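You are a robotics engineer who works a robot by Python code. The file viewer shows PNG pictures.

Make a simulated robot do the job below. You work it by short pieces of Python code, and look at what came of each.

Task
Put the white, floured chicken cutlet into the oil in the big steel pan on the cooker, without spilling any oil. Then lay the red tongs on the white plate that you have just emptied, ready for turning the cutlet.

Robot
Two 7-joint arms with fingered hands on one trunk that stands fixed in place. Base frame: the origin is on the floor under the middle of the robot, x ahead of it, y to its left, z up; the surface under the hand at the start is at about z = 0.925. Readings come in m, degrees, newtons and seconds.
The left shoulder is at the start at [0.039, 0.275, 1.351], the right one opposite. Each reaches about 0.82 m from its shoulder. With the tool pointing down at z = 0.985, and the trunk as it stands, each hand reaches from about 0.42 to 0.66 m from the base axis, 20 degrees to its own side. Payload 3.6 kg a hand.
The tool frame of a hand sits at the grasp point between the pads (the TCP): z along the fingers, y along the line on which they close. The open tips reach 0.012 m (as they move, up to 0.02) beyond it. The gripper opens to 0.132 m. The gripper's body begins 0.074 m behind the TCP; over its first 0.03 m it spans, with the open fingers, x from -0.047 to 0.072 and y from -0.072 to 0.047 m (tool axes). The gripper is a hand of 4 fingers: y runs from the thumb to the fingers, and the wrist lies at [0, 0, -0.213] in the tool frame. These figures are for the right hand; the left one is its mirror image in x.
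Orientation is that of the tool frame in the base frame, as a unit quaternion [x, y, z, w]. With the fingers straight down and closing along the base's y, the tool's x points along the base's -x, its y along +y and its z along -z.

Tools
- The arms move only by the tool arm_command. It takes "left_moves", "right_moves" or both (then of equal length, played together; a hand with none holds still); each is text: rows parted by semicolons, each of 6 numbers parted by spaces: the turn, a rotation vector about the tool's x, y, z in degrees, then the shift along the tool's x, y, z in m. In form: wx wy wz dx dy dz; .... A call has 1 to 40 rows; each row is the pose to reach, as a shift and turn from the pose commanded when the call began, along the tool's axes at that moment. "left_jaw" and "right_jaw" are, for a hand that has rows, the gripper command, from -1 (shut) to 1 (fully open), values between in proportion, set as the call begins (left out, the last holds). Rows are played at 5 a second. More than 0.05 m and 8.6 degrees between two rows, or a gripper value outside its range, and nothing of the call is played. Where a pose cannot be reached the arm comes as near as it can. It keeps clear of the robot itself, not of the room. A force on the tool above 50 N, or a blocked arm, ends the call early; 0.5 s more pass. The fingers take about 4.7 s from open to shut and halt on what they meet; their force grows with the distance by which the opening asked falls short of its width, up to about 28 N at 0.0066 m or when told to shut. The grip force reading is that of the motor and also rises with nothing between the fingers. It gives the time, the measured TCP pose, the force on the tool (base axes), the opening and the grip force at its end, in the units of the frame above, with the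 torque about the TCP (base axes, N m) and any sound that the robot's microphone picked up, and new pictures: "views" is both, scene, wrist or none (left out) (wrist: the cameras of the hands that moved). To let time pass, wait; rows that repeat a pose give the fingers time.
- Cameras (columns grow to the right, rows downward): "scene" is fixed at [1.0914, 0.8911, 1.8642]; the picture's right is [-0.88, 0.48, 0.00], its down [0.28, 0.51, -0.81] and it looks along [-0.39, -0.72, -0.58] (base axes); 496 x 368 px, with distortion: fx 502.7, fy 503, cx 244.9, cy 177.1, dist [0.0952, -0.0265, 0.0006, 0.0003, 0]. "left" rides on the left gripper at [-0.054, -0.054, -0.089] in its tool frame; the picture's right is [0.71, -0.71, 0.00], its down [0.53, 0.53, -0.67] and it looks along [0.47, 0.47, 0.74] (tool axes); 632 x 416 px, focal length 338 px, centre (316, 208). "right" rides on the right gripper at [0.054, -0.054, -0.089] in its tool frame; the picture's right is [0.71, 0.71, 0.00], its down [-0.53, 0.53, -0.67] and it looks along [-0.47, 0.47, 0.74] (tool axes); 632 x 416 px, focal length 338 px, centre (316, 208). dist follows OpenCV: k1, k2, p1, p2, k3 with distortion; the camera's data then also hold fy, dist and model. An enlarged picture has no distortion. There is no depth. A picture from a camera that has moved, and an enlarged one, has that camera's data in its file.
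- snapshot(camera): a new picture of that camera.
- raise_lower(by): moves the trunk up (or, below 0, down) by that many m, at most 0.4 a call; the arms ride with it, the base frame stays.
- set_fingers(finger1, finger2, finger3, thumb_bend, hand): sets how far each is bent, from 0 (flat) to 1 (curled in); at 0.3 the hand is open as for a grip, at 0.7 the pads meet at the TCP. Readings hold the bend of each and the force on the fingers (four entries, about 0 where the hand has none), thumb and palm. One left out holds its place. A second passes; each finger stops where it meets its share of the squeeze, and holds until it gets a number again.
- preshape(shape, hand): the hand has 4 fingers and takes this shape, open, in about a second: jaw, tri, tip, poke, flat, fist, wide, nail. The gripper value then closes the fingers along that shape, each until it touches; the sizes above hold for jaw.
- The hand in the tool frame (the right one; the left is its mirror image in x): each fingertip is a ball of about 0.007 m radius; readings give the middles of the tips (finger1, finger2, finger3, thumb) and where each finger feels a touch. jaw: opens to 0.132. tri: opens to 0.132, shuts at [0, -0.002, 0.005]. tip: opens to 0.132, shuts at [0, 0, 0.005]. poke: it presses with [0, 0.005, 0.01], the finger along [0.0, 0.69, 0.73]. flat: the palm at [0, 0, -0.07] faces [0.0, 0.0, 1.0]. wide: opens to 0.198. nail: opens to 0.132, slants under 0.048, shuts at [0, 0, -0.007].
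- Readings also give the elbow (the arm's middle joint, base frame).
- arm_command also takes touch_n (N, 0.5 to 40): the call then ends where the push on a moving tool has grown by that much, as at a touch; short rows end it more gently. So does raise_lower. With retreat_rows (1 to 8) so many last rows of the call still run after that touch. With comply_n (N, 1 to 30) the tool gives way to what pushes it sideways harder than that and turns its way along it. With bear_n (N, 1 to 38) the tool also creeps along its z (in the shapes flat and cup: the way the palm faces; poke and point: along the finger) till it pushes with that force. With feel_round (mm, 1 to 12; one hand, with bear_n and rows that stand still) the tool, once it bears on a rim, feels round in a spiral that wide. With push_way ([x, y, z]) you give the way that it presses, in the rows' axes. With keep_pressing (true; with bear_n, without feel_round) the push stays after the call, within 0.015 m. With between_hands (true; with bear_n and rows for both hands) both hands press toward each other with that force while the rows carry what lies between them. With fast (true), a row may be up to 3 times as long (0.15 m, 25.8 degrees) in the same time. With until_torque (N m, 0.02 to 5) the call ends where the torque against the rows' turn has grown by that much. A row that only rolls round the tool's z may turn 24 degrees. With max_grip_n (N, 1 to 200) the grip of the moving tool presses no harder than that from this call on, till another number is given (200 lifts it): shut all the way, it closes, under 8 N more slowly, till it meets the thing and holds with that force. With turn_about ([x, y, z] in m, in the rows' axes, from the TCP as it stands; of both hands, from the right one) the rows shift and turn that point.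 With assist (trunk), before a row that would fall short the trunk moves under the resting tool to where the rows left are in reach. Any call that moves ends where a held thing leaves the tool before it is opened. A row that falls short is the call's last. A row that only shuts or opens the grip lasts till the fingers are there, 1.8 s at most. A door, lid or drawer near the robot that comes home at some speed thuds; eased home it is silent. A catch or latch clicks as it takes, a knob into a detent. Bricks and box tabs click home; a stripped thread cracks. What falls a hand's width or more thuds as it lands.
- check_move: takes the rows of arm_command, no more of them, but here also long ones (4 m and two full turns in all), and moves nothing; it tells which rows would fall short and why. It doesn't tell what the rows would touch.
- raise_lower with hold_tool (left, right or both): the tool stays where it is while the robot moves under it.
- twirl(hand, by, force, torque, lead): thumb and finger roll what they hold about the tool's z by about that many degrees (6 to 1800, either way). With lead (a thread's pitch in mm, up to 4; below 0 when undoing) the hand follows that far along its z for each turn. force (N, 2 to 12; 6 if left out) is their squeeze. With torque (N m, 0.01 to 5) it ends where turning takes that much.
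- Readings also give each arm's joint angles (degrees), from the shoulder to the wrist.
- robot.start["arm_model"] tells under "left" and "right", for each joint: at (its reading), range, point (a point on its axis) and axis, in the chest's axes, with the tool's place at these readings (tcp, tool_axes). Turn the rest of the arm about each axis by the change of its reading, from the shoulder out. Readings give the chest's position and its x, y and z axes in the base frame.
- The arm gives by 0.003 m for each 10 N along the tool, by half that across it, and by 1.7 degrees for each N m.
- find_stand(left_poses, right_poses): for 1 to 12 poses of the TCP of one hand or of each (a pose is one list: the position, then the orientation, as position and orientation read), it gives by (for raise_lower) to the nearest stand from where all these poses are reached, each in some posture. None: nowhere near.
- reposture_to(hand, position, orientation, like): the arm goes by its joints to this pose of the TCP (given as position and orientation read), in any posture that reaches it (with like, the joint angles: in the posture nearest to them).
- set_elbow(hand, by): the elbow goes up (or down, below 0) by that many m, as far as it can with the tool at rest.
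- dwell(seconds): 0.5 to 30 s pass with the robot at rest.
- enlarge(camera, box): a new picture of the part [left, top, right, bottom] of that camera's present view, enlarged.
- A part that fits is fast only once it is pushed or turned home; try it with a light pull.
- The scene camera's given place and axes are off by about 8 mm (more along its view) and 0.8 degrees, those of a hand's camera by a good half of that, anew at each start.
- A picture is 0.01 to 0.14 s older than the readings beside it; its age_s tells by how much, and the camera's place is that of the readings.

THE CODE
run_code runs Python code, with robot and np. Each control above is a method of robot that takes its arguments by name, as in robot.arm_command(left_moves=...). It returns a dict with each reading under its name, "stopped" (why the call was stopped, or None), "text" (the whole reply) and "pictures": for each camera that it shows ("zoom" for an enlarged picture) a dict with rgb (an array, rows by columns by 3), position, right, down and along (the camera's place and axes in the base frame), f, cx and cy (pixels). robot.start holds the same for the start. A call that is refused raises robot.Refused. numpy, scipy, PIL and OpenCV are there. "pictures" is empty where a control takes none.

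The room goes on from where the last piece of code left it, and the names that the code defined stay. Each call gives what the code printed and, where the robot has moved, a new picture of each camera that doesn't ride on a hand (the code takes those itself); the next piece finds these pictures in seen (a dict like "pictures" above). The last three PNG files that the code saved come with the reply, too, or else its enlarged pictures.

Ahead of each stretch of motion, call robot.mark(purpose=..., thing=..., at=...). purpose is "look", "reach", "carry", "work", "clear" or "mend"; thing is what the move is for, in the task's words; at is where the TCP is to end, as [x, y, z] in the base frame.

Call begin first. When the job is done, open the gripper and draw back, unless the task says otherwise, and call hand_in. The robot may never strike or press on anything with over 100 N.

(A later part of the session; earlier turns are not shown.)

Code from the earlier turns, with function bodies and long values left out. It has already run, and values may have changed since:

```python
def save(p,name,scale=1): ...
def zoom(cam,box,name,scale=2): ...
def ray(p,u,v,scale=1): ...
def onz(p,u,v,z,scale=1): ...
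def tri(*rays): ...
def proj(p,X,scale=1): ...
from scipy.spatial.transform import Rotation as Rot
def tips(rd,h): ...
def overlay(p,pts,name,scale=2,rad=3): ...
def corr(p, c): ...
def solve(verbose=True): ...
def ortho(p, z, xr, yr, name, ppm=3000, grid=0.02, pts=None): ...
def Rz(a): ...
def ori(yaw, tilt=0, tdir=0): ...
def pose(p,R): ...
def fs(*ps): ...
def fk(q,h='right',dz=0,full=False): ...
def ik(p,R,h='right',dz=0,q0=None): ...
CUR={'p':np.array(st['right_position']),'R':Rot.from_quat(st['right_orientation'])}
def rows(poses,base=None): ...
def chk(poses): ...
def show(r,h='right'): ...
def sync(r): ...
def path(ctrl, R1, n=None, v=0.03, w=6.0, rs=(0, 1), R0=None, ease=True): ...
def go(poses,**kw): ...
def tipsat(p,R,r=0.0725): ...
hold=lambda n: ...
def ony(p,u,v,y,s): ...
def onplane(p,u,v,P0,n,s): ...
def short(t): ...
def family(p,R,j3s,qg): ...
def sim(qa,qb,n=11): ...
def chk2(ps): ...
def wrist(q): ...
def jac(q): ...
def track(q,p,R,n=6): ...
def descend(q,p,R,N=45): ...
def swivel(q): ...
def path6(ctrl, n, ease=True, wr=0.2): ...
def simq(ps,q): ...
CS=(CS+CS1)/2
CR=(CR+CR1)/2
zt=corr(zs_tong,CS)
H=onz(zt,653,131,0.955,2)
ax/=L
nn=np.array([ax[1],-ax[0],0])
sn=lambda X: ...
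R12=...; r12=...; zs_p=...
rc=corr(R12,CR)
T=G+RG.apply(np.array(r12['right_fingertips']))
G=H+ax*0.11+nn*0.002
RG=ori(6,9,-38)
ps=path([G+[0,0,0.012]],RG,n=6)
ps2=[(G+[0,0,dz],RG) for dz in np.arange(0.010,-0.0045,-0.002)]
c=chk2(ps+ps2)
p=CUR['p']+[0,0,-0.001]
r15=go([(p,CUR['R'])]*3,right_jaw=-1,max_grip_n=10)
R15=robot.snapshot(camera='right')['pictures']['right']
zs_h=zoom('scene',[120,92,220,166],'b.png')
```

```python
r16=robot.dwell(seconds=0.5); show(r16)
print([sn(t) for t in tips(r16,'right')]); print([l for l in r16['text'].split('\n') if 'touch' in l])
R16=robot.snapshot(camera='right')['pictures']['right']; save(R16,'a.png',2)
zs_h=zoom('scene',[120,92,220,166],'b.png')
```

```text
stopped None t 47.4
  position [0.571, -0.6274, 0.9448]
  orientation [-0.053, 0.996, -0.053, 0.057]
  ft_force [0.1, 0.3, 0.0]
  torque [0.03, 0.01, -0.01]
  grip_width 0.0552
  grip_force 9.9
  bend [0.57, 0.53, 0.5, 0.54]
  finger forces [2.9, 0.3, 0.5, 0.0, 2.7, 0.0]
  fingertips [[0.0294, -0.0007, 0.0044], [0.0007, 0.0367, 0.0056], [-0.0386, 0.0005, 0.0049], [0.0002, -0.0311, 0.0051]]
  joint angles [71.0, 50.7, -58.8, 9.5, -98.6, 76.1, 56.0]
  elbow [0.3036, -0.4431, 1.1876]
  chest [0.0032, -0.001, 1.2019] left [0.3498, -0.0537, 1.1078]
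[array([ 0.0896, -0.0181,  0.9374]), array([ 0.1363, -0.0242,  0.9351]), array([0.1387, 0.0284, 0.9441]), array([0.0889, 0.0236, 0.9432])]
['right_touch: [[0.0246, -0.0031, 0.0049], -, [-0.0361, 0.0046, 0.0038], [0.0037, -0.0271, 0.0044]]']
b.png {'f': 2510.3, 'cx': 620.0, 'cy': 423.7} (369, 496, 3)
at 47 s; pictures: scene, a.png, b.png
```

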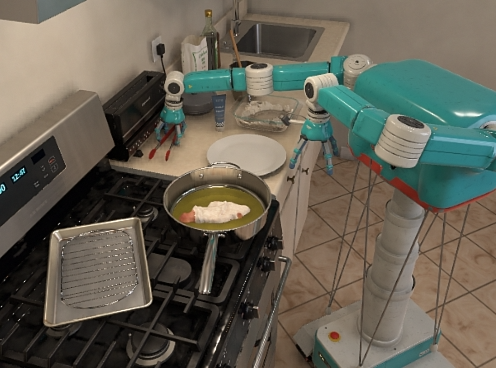

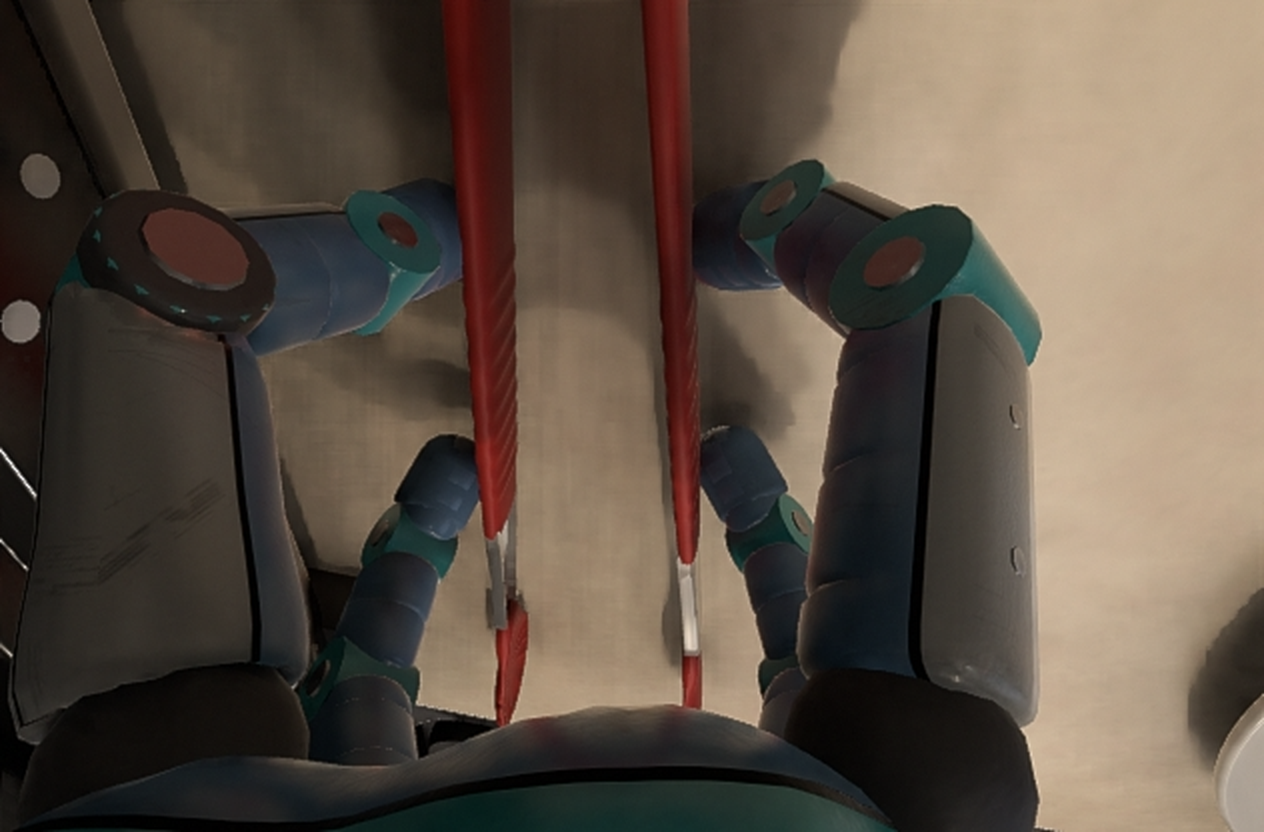

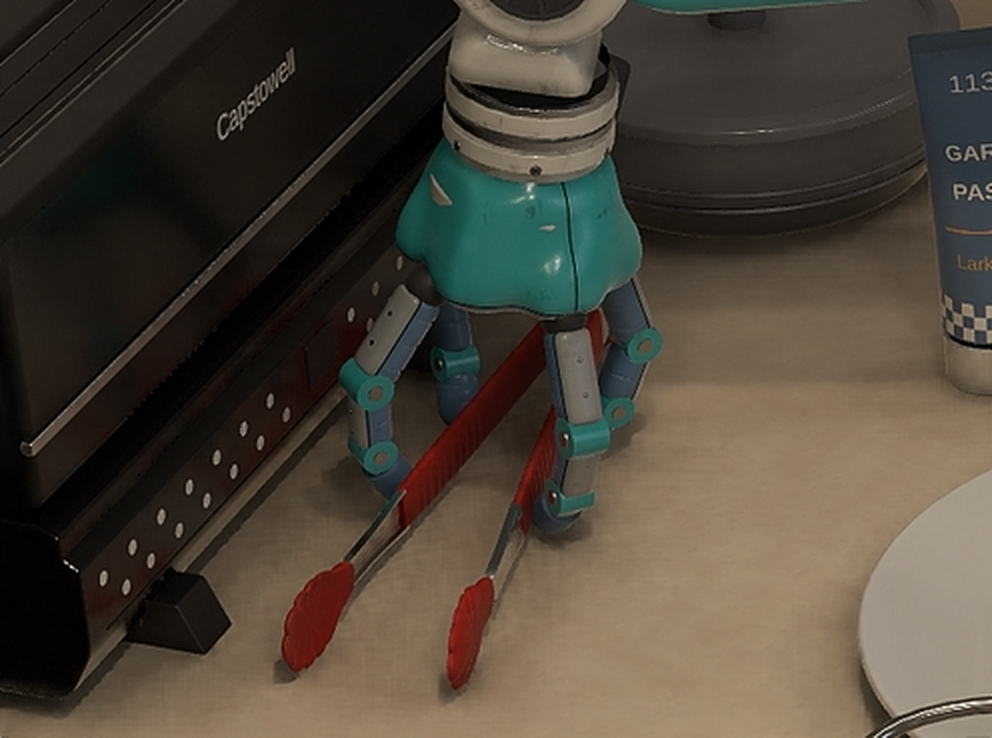

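```python
PL=np.array([0.3825,-0.396])
robot.mark(purpose='carry',thing='red tongs',at=[0.37,-0.402,0.96])
p0=CUR['p'].copy()
ps=path([p0+[0,0,0.02]-nn*0.002,p0+[0,0,0.04]-nn*0.012],CUR['R'],n=8)
r17=go(ps,right_jaw=-1,max_grip_n=14)
print([l for l in r17['text'].split('\n') if 'touch' in l or 'sound' in l])
R17=robot.snapshot(camera='right')['pictures']['right']; save(R17,'a.png',2)
zs_h=zoom('scene',[120,92,220,166],'b.png')
```

```text
stopped None t 49.5
  position [0.5617, -0.6196, 0.9844]
  orientation [-0.053, 0.995, -0.054, 0.057]
  ft_force [0.2, -0.2, -0.4]
  torque [-0.03, 0.06, 0.01]
  grip_width 0.03
  grip_force 13.8
  bend [0.67, 0.7, 0.63, 0.62]
  finger forces [11.4, 5.2, 3.9, 0.0, 11.9, 0.0]
  fingertips [[0.0137, 0.0006, 0.003], [0.0, 0.0116, -0.001], [-0.0205, 0.0005, 0.0029], [0.0, -0.0159, 0.0026]]
  joint angles [67.2, 63.3, -57.9, 36.0, -98.4, 81.4, 70.0]
  elbow [0.2641, -0.4998, 1.201]
  chest [0.0048, -0.0007, 1.2026] left [0.3498, -0.0537, 1.1078]
['right_touch: [[0.0113, -0.0029, 0.0033], [-0.0041, 0.0091, 0.0037], [-0.0165, 0.0035, 0.001], [0.0027, -0.0127, 0.0025]]']
b.png {'f': 2510.3, 'cx': 620.0, 'cy': 423.7} (369, 496, 3)
at 49 s; pictures: scene, a.png, b.png
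```

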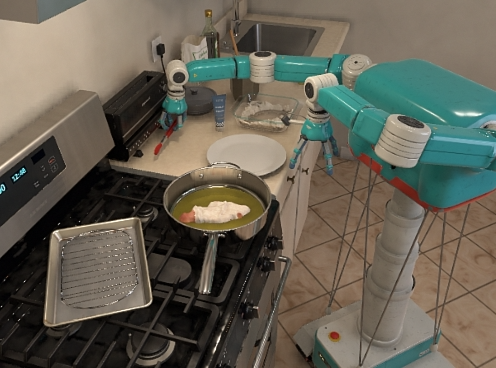

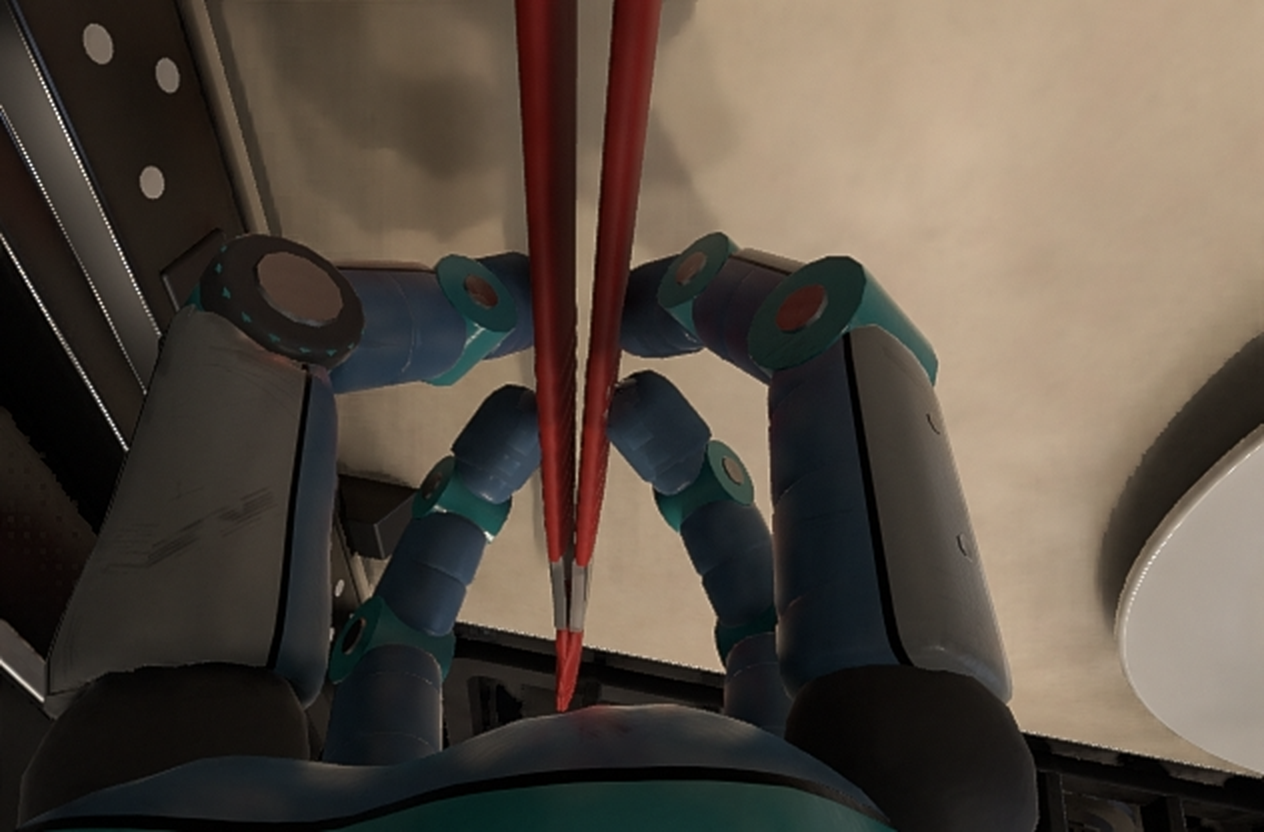

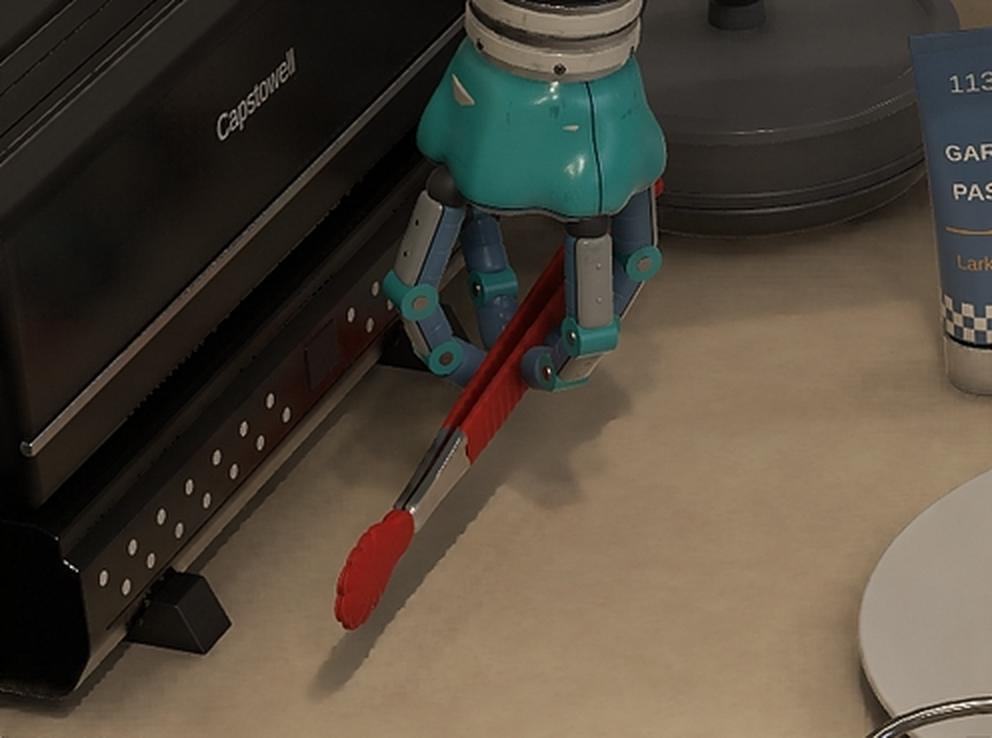

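```python
rc=corr(R17,CR);zc=corr(zs_h,CS)
p17=np.array(r17['right_position']);Q17=Rot.from_quat(r17['right_orientation'])
for n,a,b in [('grip end top',(452,428),(569,563)),('pad start',(402,510),(569,631)),('tip',(344,620),(563,710))]:
    X,e=tri(ray(zc,*a,2),ray(rc,*b,2)); print(n,sn(X),Q17.inv().apply(X-p17),np.round(e,4))
print('tcp',sn(p17))
# plate check
pts=np.array([onz(corr(zs_p,CS),u,v,0.941,2)[:2] for u,v in [(408,65),(932,70),(760,202),(860,163),(437,2),(905,2)]])
print(np.linalg.norm(pts-PL,axis=1))
tax=np.array([-1,1,0])/np.sqrt(2)
yawF=-17; RF=ori(yawF); dF=RF.apply(tax)
PF=np.r_[PL,0]-dF*0.008; PF[2]=0.985
ps=path6([([0.545,-0.59,1.01],ori(4,8,-38)),([0.47,-0.46,1.02],ori(-12,3,-38)),(PF+[0.005,0,0.03],RF),(PF,RF)],16)
print(PF,chk2(ps+[(PF-[0,0,0.035],RF),(PF+[0,0,0.1],RF)]))
for p,R in ps:
    pts=np.array([p+R.apply(tax*s) for s in np.linspace(-0.135,0.15,20)]); cam=p+R.apply([0.07,-0.07,-0.1])
    print(p.round(3),'tube',np.linalg.norm(pts[:,:2]-[0.377,-0.619],axis=1).min().round(3),np.linalg.norm(cam[:2]-[0.377,-0.619]).round(3),'pan',(np.linalg.norm(pts[:,:2]-[0.6145,-0.138],axis=1).min()-0.152).round(3))
```

```text
grip end top [ 0.17   -0.0021  0.9818] [-0.0477  0.0355  0.0038] [0.0005 0.0005]
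pad start [0.2147 0.002  0.974 ] [-0.0815  0.065   0.0119] [0.0007 0.0007]
tip [0.2763 0.0053 0.9685] [-0.1269  0.1066  0.0177] [0.0042 0.0042]
tcp [ 0.1111 -0.011   0.9844]
[0.137  0.1382 0.1396 0.1365 0.137  0.1408]
[ 0.3754 -0.3998  0.985 ] every row is in reach
[ 0.558 -0.612  0.989] tube 0.135 0.122 pan 0.208
[ 0.552 -0.602  0.996] tube 0.123 0.111 pan 0.199
[ 0.544 -0.588  1.002] tube 0.104 0.097 pan 0.188
[ 0.535 -0.572  1.007] tube 0.083 0.082 pan 0.174
[ 0.524 -0.553  1.012] tube 0.058 0.067 pan 0.159
[ 0.512 -0.533  1.014] tube 0.035 0.06 pan 0.143
[ 0.5   -0.512  1.016] tube 0.028 0.064 pan 0.127
[ 0.486 -0.491  1.017] tube 0.047 0.077 pan 0.111
[ 0.47  -0.471  1.018] tube 0.074 0.096 pan 0.097
[ 0.453 -0.452  1.018] tube 0.101 0.117 pan 0.084
[ 0.434 -0.436  1.018] tube 0.127 0.137 pan 0.075
[ 0.416 -0.424  1.017] tube 0.15 0.155 pan 0.07
[ 0.399 -0.413  1.012] tube 0.17 0.172 pan 0.067
[ 0.386 -0.405  1.005] tube 0.184 0.185 pan 0.066
[ 0.378 -0.401  0.994] tube 0.192 0.192 pan 0.066
[ 0.375 -0.4    0.985] tube 0.194 0.194 pan 0.067
at 49 s; pictures: scene
```

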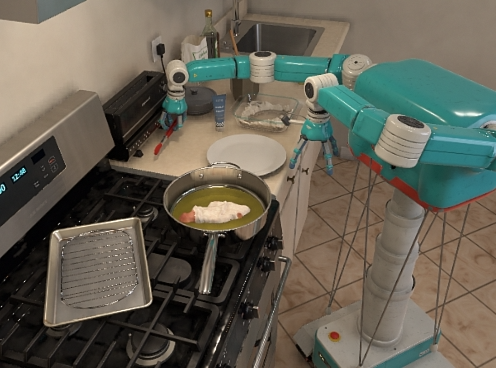

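```python
tax=np.array([-0.1269,0.1066,0.0177-0.005]);tax/=np.linalg.norm(tax)
RF=ori(-12,4.4,28); dF=RF.apply(tax); print(dF,np.degrees(np.arctan2(dF[1],dF[0])))
PF=np.r_[PL,0]-dF*0.028; PF[2]=0.985
ps=path6([([0.552,-0.58,1.01],ori(7,8,-30)),([0.50,-0.43,1.02],ori(-2,5,0)),(PF+[0.005,0,0.03],RF),(PF,RF)],17)
c=chk2(ps+[(PF-[0,0,0.035],RF),(PF+[0,0,0.1],RF)]);print(PF,c)
m=[]
for p,R in ps:
    pts=np.array([p+R.apply(tax*s) for s in np.linspace(-0.125,0.168,20)]); cam=p+R.apply([0.07,-0.07,-0.1])
    m.append([np.linalg.norm(pts[:,:2]-[0.377,-0.619],axis=1).min(),np.linalg.norm(cam[:2]-[0.377,-0.619]),np.linalg.norm(pts[:,:2]-[0.6145,-0.138],axis=1).min()-0.152,np.linalg.norm(pts[:,:2]-[0.522,-0.29],axis=1).min()])
m=np.array(m).min(0);print('clearances',m)
if c.startswith('every') and m[0]>0.06 and m[3]>0.04:
    robot.mark(purpose='carry',thing='red tongs',at=[PF[0],PF[1],0.96])
    r18=go(ps)
    R18=robot.snapshot(camera='right')['pictures']['right']; save(R18,'a.png',2)
    zs_h=zoom('scene',[195,110,300,188],'b.png')
```

```text
[0.8827 0.47   0.0003] 28.03122658122069
[ 0.3578 -0.4092  0.985 ] every row is in reach
clearances [0.0644 0.0833 0.0408 0.0401]
stopped None t 53.4
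  position [0.3579, -0.4094, 0.9842]
  orientation [0.104, 0.994, 0.022, 0.031]
  ft_force [-0.3, -0.5, -1.4]
  torque [-0.01, 0.04, 0.02]
  grip_width 0.0297
  grip_force 14.0
  bend [0.67, 0.71, 0.62, 0.62]
  finger forces [12.2, 4.1, 2.8, 0.1, 12.7, 0.0]
  fingertips [[0.0137, 0.0006, 0.003], [-0.0008, 0.0106, -0.0021], [-0.022, -0.0006, 0.0033], [0.0, -0.0159, 0.0026]]
  joint angles [45.7, 95.8, -51.0, 123.8, -87.7, 74.2, 143.3]
  elbow [0.1131, -0.5834, 1.2571]
  chest [0.0044, -0.0006, 1.2026] left [0.3494, -0.0536, 1.108]
b.png {'f': 2376.8, 'cx': 235.7, 'cy': 316.7} (369, 496, 3)
at 53 s; pictures: scene, a.png, b.png
```

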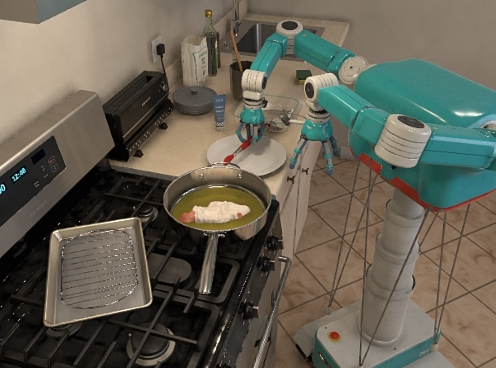

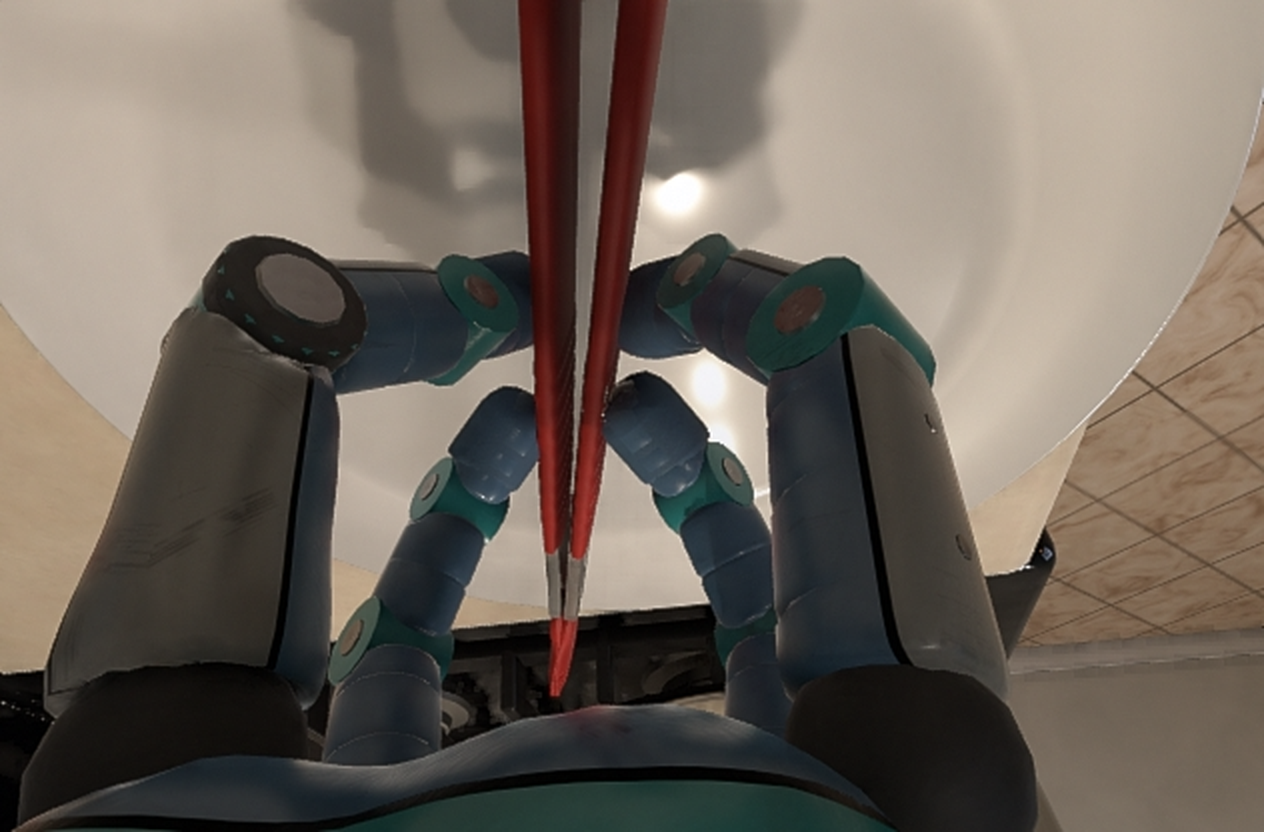

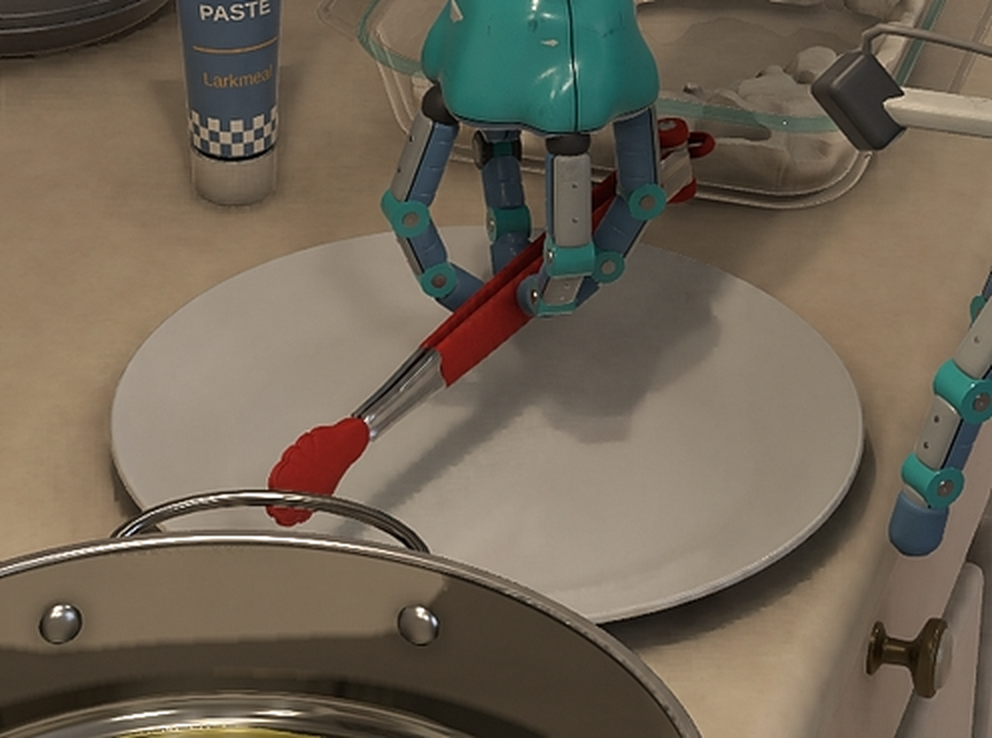

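```python
rc=corr(R18,CR);zc=corr(zs_h,CS)
p18=np.array(r18['right_position']);Q18=Rot.from_quat(r18['right_orientation'])
d2=np.r_[dF[:2],0];n2=np.array([d2[1],-d2[0],0]);pl=lambda X:np.array([(X[:2]-PL)@d2[:2],(X[:2]-PL)@n2[:2],X[2]])
for n,a,b in [('grip end top',(430,348),(565,555)),('pad start',(358,417),(563,620)),('tip',(274,516),(555,695))]:
    X,e=tri(ray(zc,*a,2),ray(rc,*b,2)); print(n,pl(X),np.round(e,4))
tipX=X; dd=tipX-p18; nv=np.array([dd[1],-dd[0],0]);nv/=np.linalg.norm(nv)
for n,uv in [('hinge top',(668,125)),('hinge bot',(675,192)),('ring',(712,140)),('pad bot',(310,505))]:
    print(n,pl(onplane(zc,*uv,p18+nv*0.001,nv,2)))
print('tcp',pl(p18))
print([np.linalg.norm(onz(rc,u,v,0.941,2)[:2]-PL).round(4) for u,v in [(5,312),(130,440),(400,585),(560,607),(690,602),(1085,425),(1200,275),(1260,100)]])
```

```text
grip end top [0.0315 0.0037 0.9842] [0.0003 0.0003]
pad start [0.0765 0.0037 0.9784] [0.0003 0.0003]
tip [0.1372 0.0013 0.9742] [0.0053 0.0053]
hinge top [-0.1244  0.0007  1.0052]
hinge bot [-0.1312  0.0006  0.973 ]
ring [-0.1574  0.0005  0.9838]
pad bot [0.1078 0.0021 0.9586]
tcp [-0.028   0.0003  0.9842]
[np.float64(0.1404), np.float64(0.1408), np.float64(0.1453), np.float64(0.1416), np.float64(0.1404), np.float64(0.1425), np.float64(0.1411), np.float64(0.1393)]
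at 53 s; pictures: none, as the robot has not moved
```

```python
RF2=ori(-12,7.2,28); P2=PF+d2*0.004
ps=path([[P2[0],P2[1],0.966]],RF2,n=4,ease=False)+[(np.array([P2[0],P2[1],z]),RF2) for z in np.arange(0.963,0.9445,-0.002)]
c=chk2(ps);print(c)
if c.startswith('every'):
    robot.mark(purpose='carry',thing='red tongs',at=[P2[0],P2[1],0.954])
    r19=go(ps,touch_n=2.5)
    R19=robot.snapshot(camera='right')['pictures']['right']; save(R19,'a.png',2)
    zs_h=zoom('scene',[195,110,300,188],'b.png')
```

```text
every row is in reach
stopped stopped in row 7 (right hand): the force on the tool changed by as much as was asked; the commanded pose now lies on the row's line, as far along as the tool got t 55.3
  position [0.3603, -0.407, 0.9635]
  orientation [0.103, 0.993, 0.037, 0.055]
  ft_force [0.6, -0.3, -1.0]
  torque [0.01, -0.03, -0.01]
  grip_width 0.0309
  grip_force 14.1
  bend [0.68, 0.71, 0.62, 0.62]
  finger forces [12.8, 4.5, 2.8, 0.0, 12.7, 0.1]
  fingertips [[0.0137, 0.0006, 0.003], [0.0002, 0.0114, -0.003], [-0.0225, 0.0, 0.0021], [0.0, -0.0159, 0.0026]]
  joint angles [42.4, 95.5, -51.9, 124.4, -91.7, 68.0, 143.9]
  elbow [0.1074, -0.5851, 1.2494]
  chest [0.0043, -0.0005, 1.2026] left [0.3494, -0.0535, 1.108]
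b.png {'f': 2376.8, 'cx': 235.7, 'cy': 316.7} (369, 496, 3)
at 55 s; pictures: scene, a.png, b.png
```

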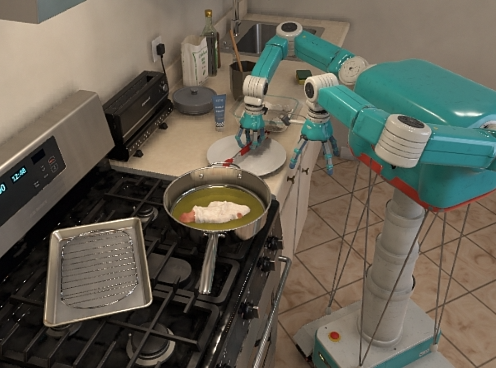

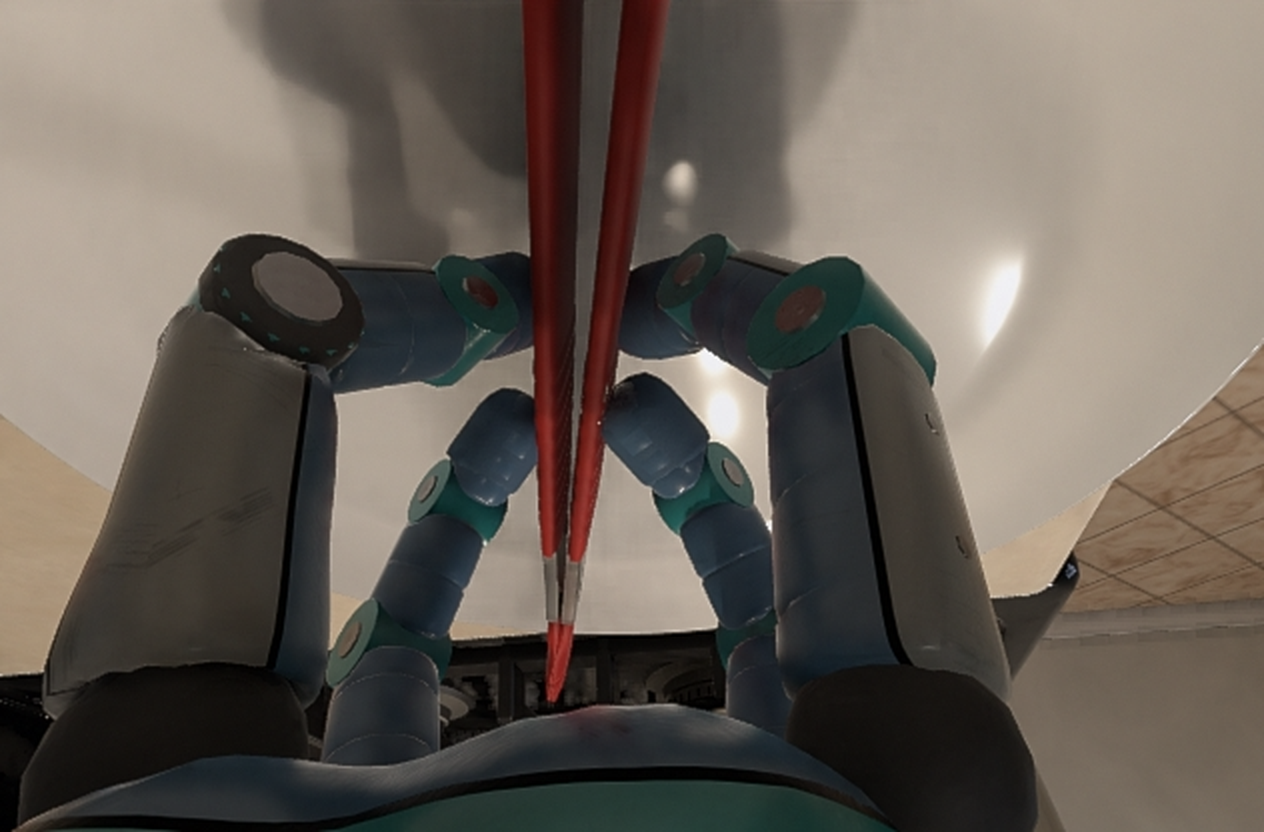

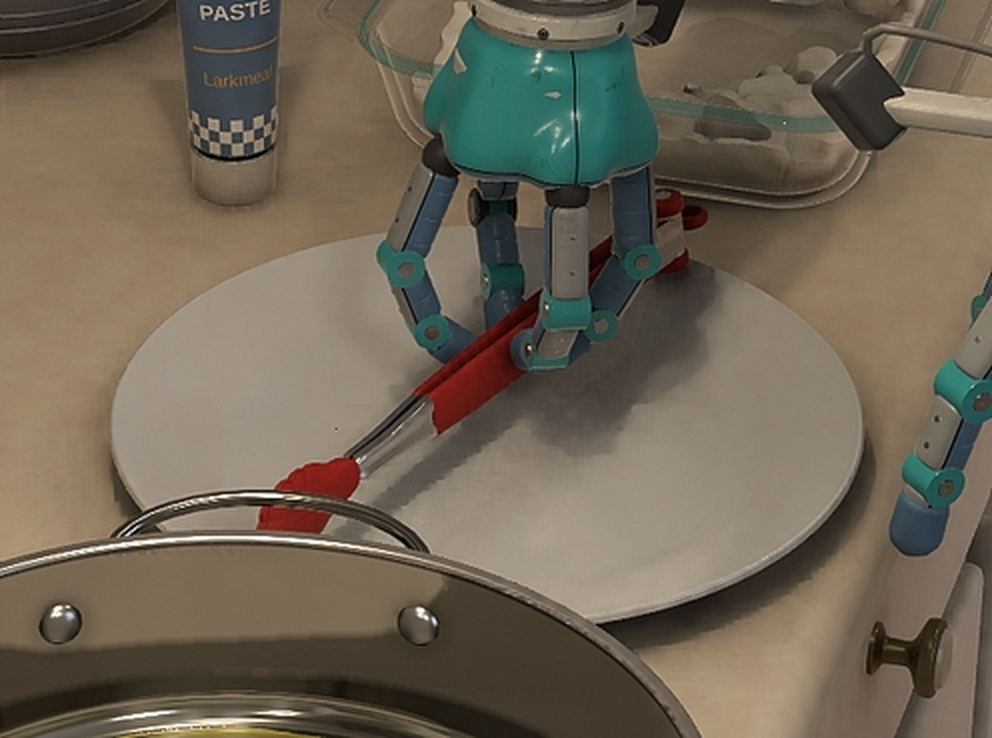

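```python
p=CUR['p'].copy()
ps=[(np.array([p[0],p[1],z]),CUR['R']) for z in np.arange(0.9615,0.9528,-0.0014)]
r20=go(ps+[ps[-1]]*2,touch_n=4)
print([l for l in r20['text'].split('\n') if 'mean' in l or 'sound' in l])
R20=robot.snapshot(camera='right')['pictures']['right']; save(R20,'a.png',2)
zs_h=zoom('scene',[195,110,300,188],'b.png')
```

```text
stopped stopped in row 3 (right hand): the force on the tool changed by as much as was asked; the commanded pose now lies on the row's line, as far along as the tool got t 56.4
  position [0.3617, -0.4089, 0.9617]
  orientation [0.102, 0.993, 0.037, 0.055]
  ft_force [0.1, -0.3, -1.2]
  torque [0.04, 0.01, 0.02]
  grip_width 0.0309
  grip_force 14.1
  bend [0.68, 0.71, 0.62, 0.62]
  finger forces [12.3, 5.2, 3.0, 0.0, 12.5, 0.1]
  fingertips [[0.0137, 0.0006, 0.003], [0.0002, 0.0114, -0.003], [-0.0225, 0.0, 0.0021], [0.0, -0.0159, 0.0026]]
  joint angles [42.3, 95.6, -51.9, 124.2, -91.6, 67.9, 143.6]
  elbow [0.1065, -0.5846, 1.249]
  chest [0.0044, -0.0005, 1.2025] left [0.3494, -0.0535, 1.108]
[]
b.png {'f': 2376.8, 'cx': 235.7, 'cy': 316.7} (369, 496, 3)
at 56 s; pictures: scene, a.png, b.png
```

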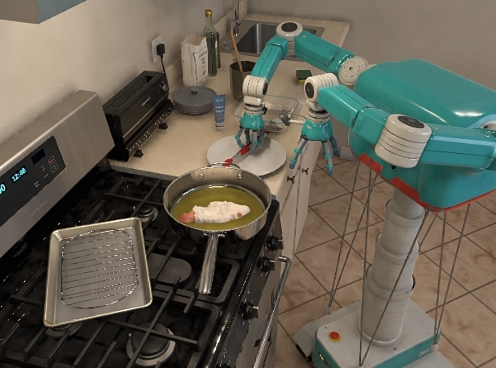

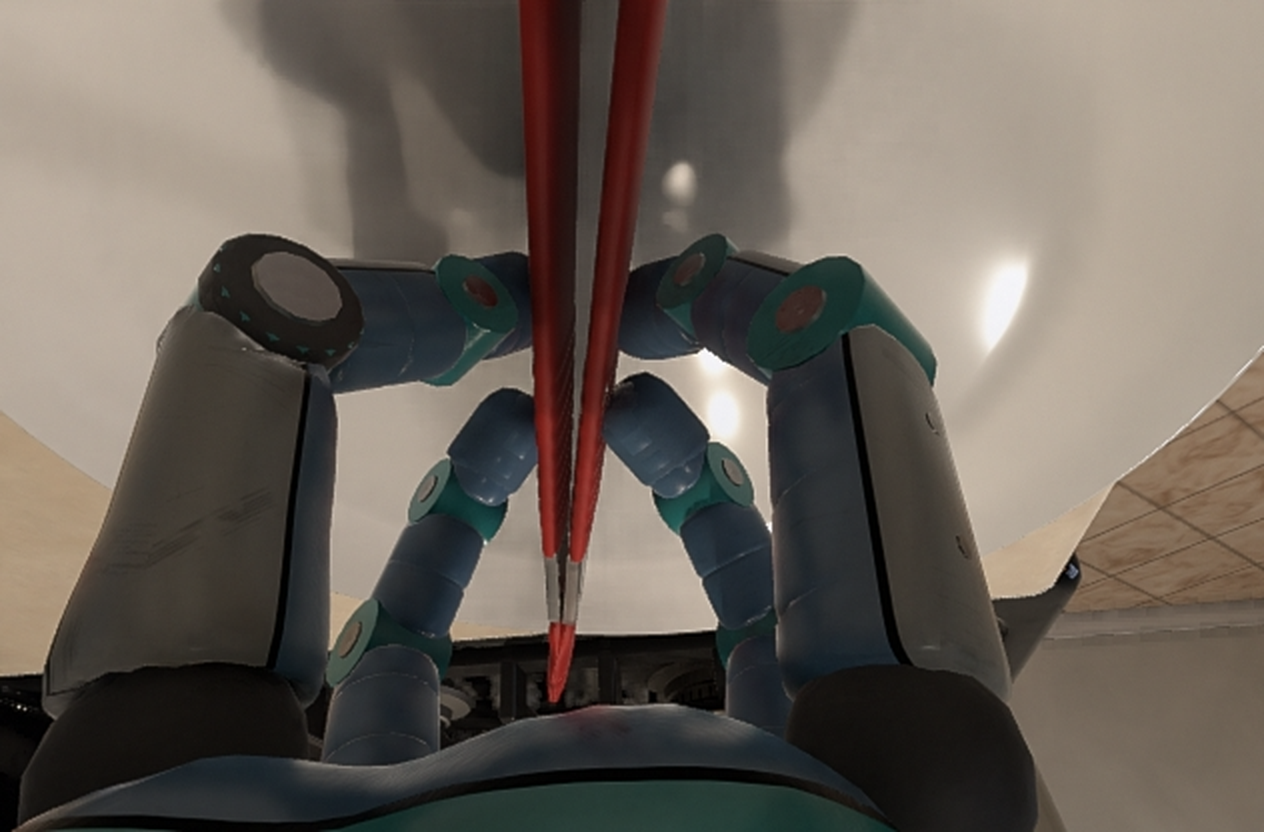

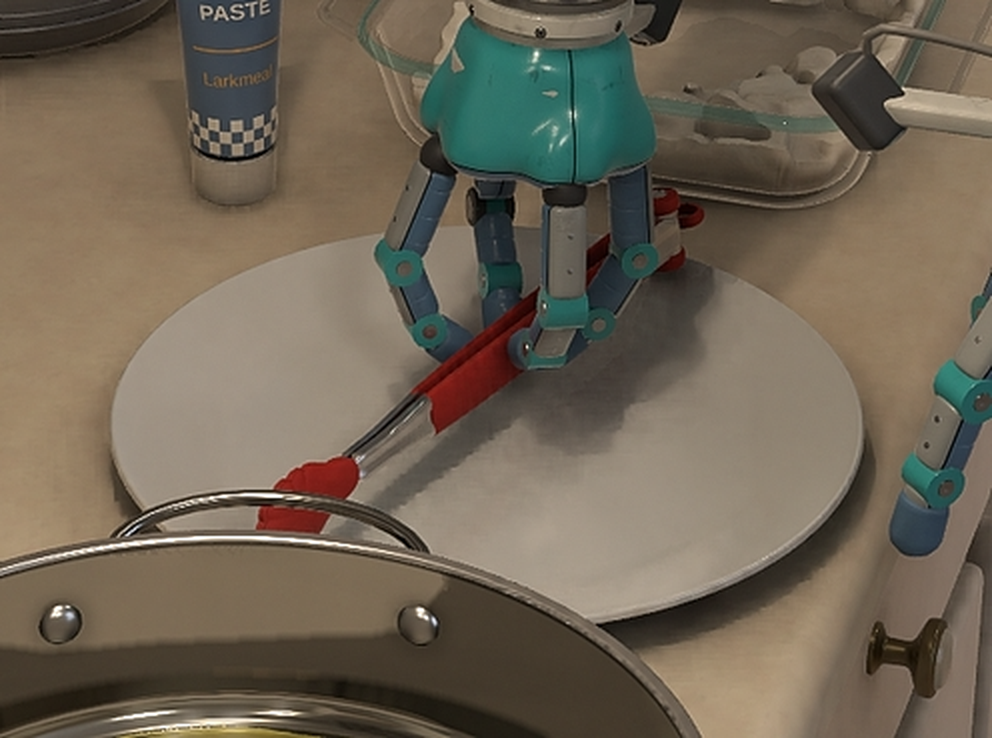

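```python
za=zoom('scene',[252,122,284,146],'a.png')
zb=zoom('scene',[212,148,244,172],'b.png')
zc_=zoom('right',[220,270,350,356],'c.png',1.5)
```

```text
a.png {'f': 7741.4, 'cx': -107.0, 'cy': 847.4} (369, 496, 3)
b.png {'f': 7715.0, 'cx': 507.2, 'cy': 446.8} (369, 496, 3)
c.png {'f': 1637.5, 'cx': 466.0, 'cy': -299.9} (416, 632, 3)
at 56 s; pictures: a.png, b.png, c.png
```

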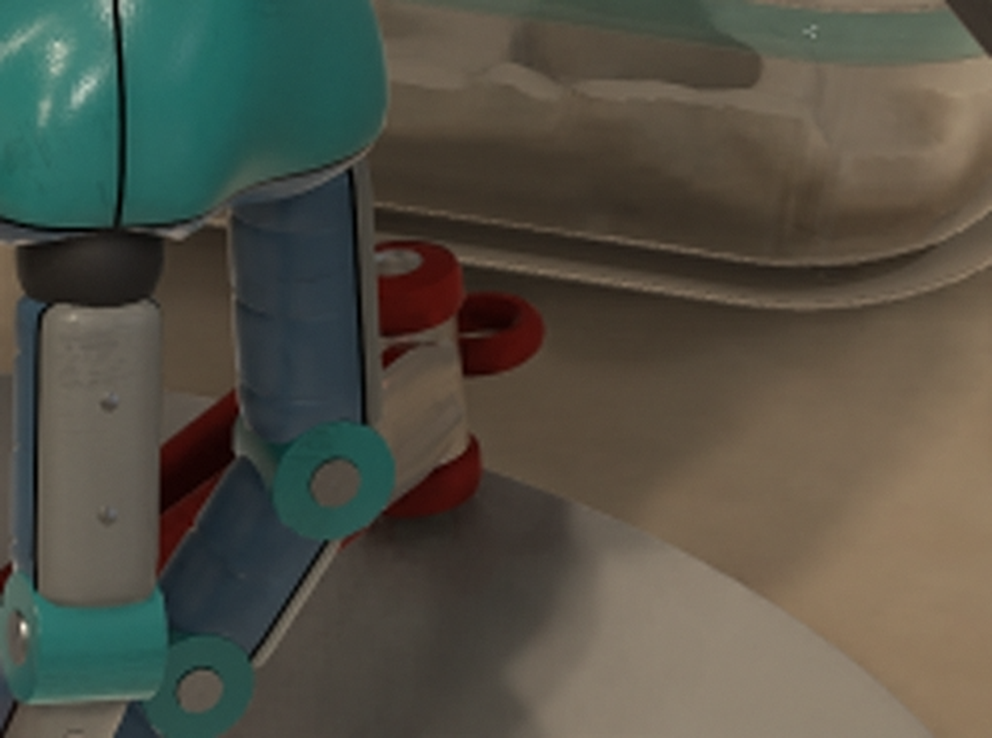

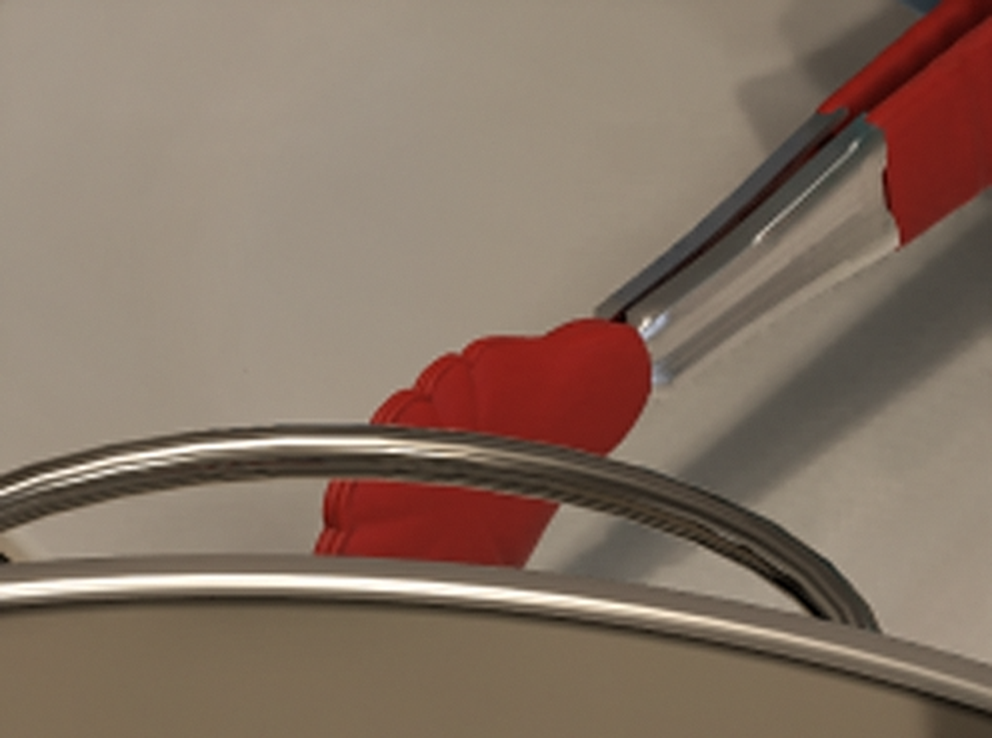

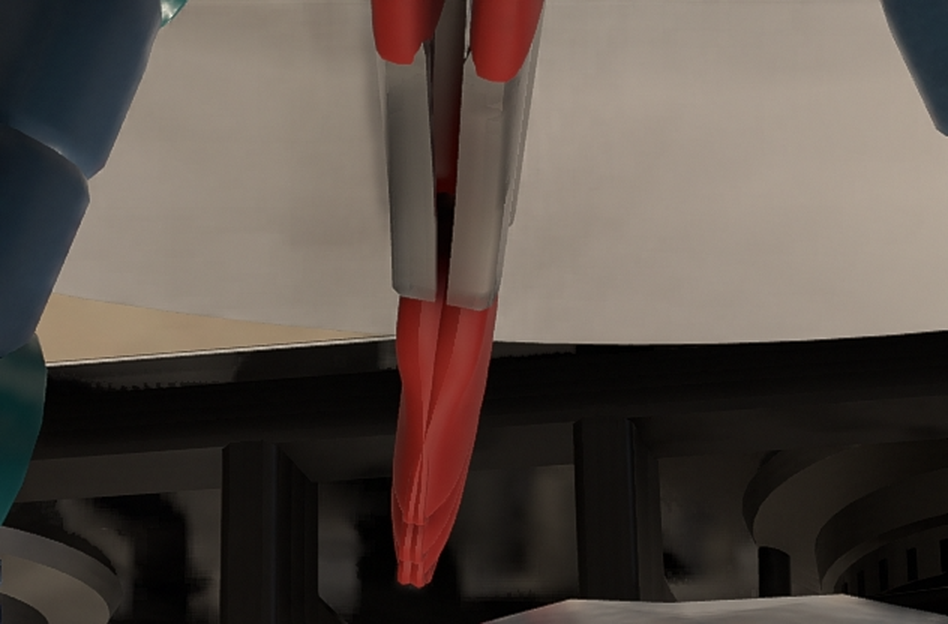

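```python
robot.mark(purpose='clear',thing='red tongs',at=CUR['p'].tolist())
r21=go(hold(3),right_jaw=0.7)
print([l for l in r21['text'].split('\n') if 'mean' in l or 'sound' in l or 'touch' in l])
R21=robot.snapshot(camera='right')['pictures']['right']; save(R21,'a.png',2)
zs_h=zoom('scene',[195,110,300,188],'b.png')
```

```text
stopped None t 58.4
  position [0.3616, -0.4086, 0.9614]
  orientation [0.103, 0.993, 0.037, 0.054]
  ft_force [0.1, -0.1, -0.2]
  torque [0.0, 0.02, 0.0]
  grip_width 0.1125
  grip_force 0.1
  bend [0.36, 0.36, 0.36, 0.36]
  finger forces [0.0, 0.1, 0.0, 0.0, 0.1, 0.0]
  fingertips [[0.063, 0.0001, 0.0048], [0.0006, 0.0622, 0.0051], [-0.0625, 0.0002, 0.0045], [0.0001, -0.0621, 0.0054]]
  joint angles [42.3, 95.5, -51.9, 124.2, -91.7, 67.9, 143.7]
  elbow [0.1037, -0.5867, 1.2479]
  chest [0.0044, -0.0006, 1.2026] left [0.3494, -0.0536, 1.108]
['left_mean force: [-0.02, -0.25, 0.13]', 'right_mean force: [-0.07, 0.31, 0.52]']
b.png {'f': 2376.8, 'cx': 235.7, 'cy': 316.7} (369, 496, 3)
at 58 s; pictures: scene, a.png, b.png
```

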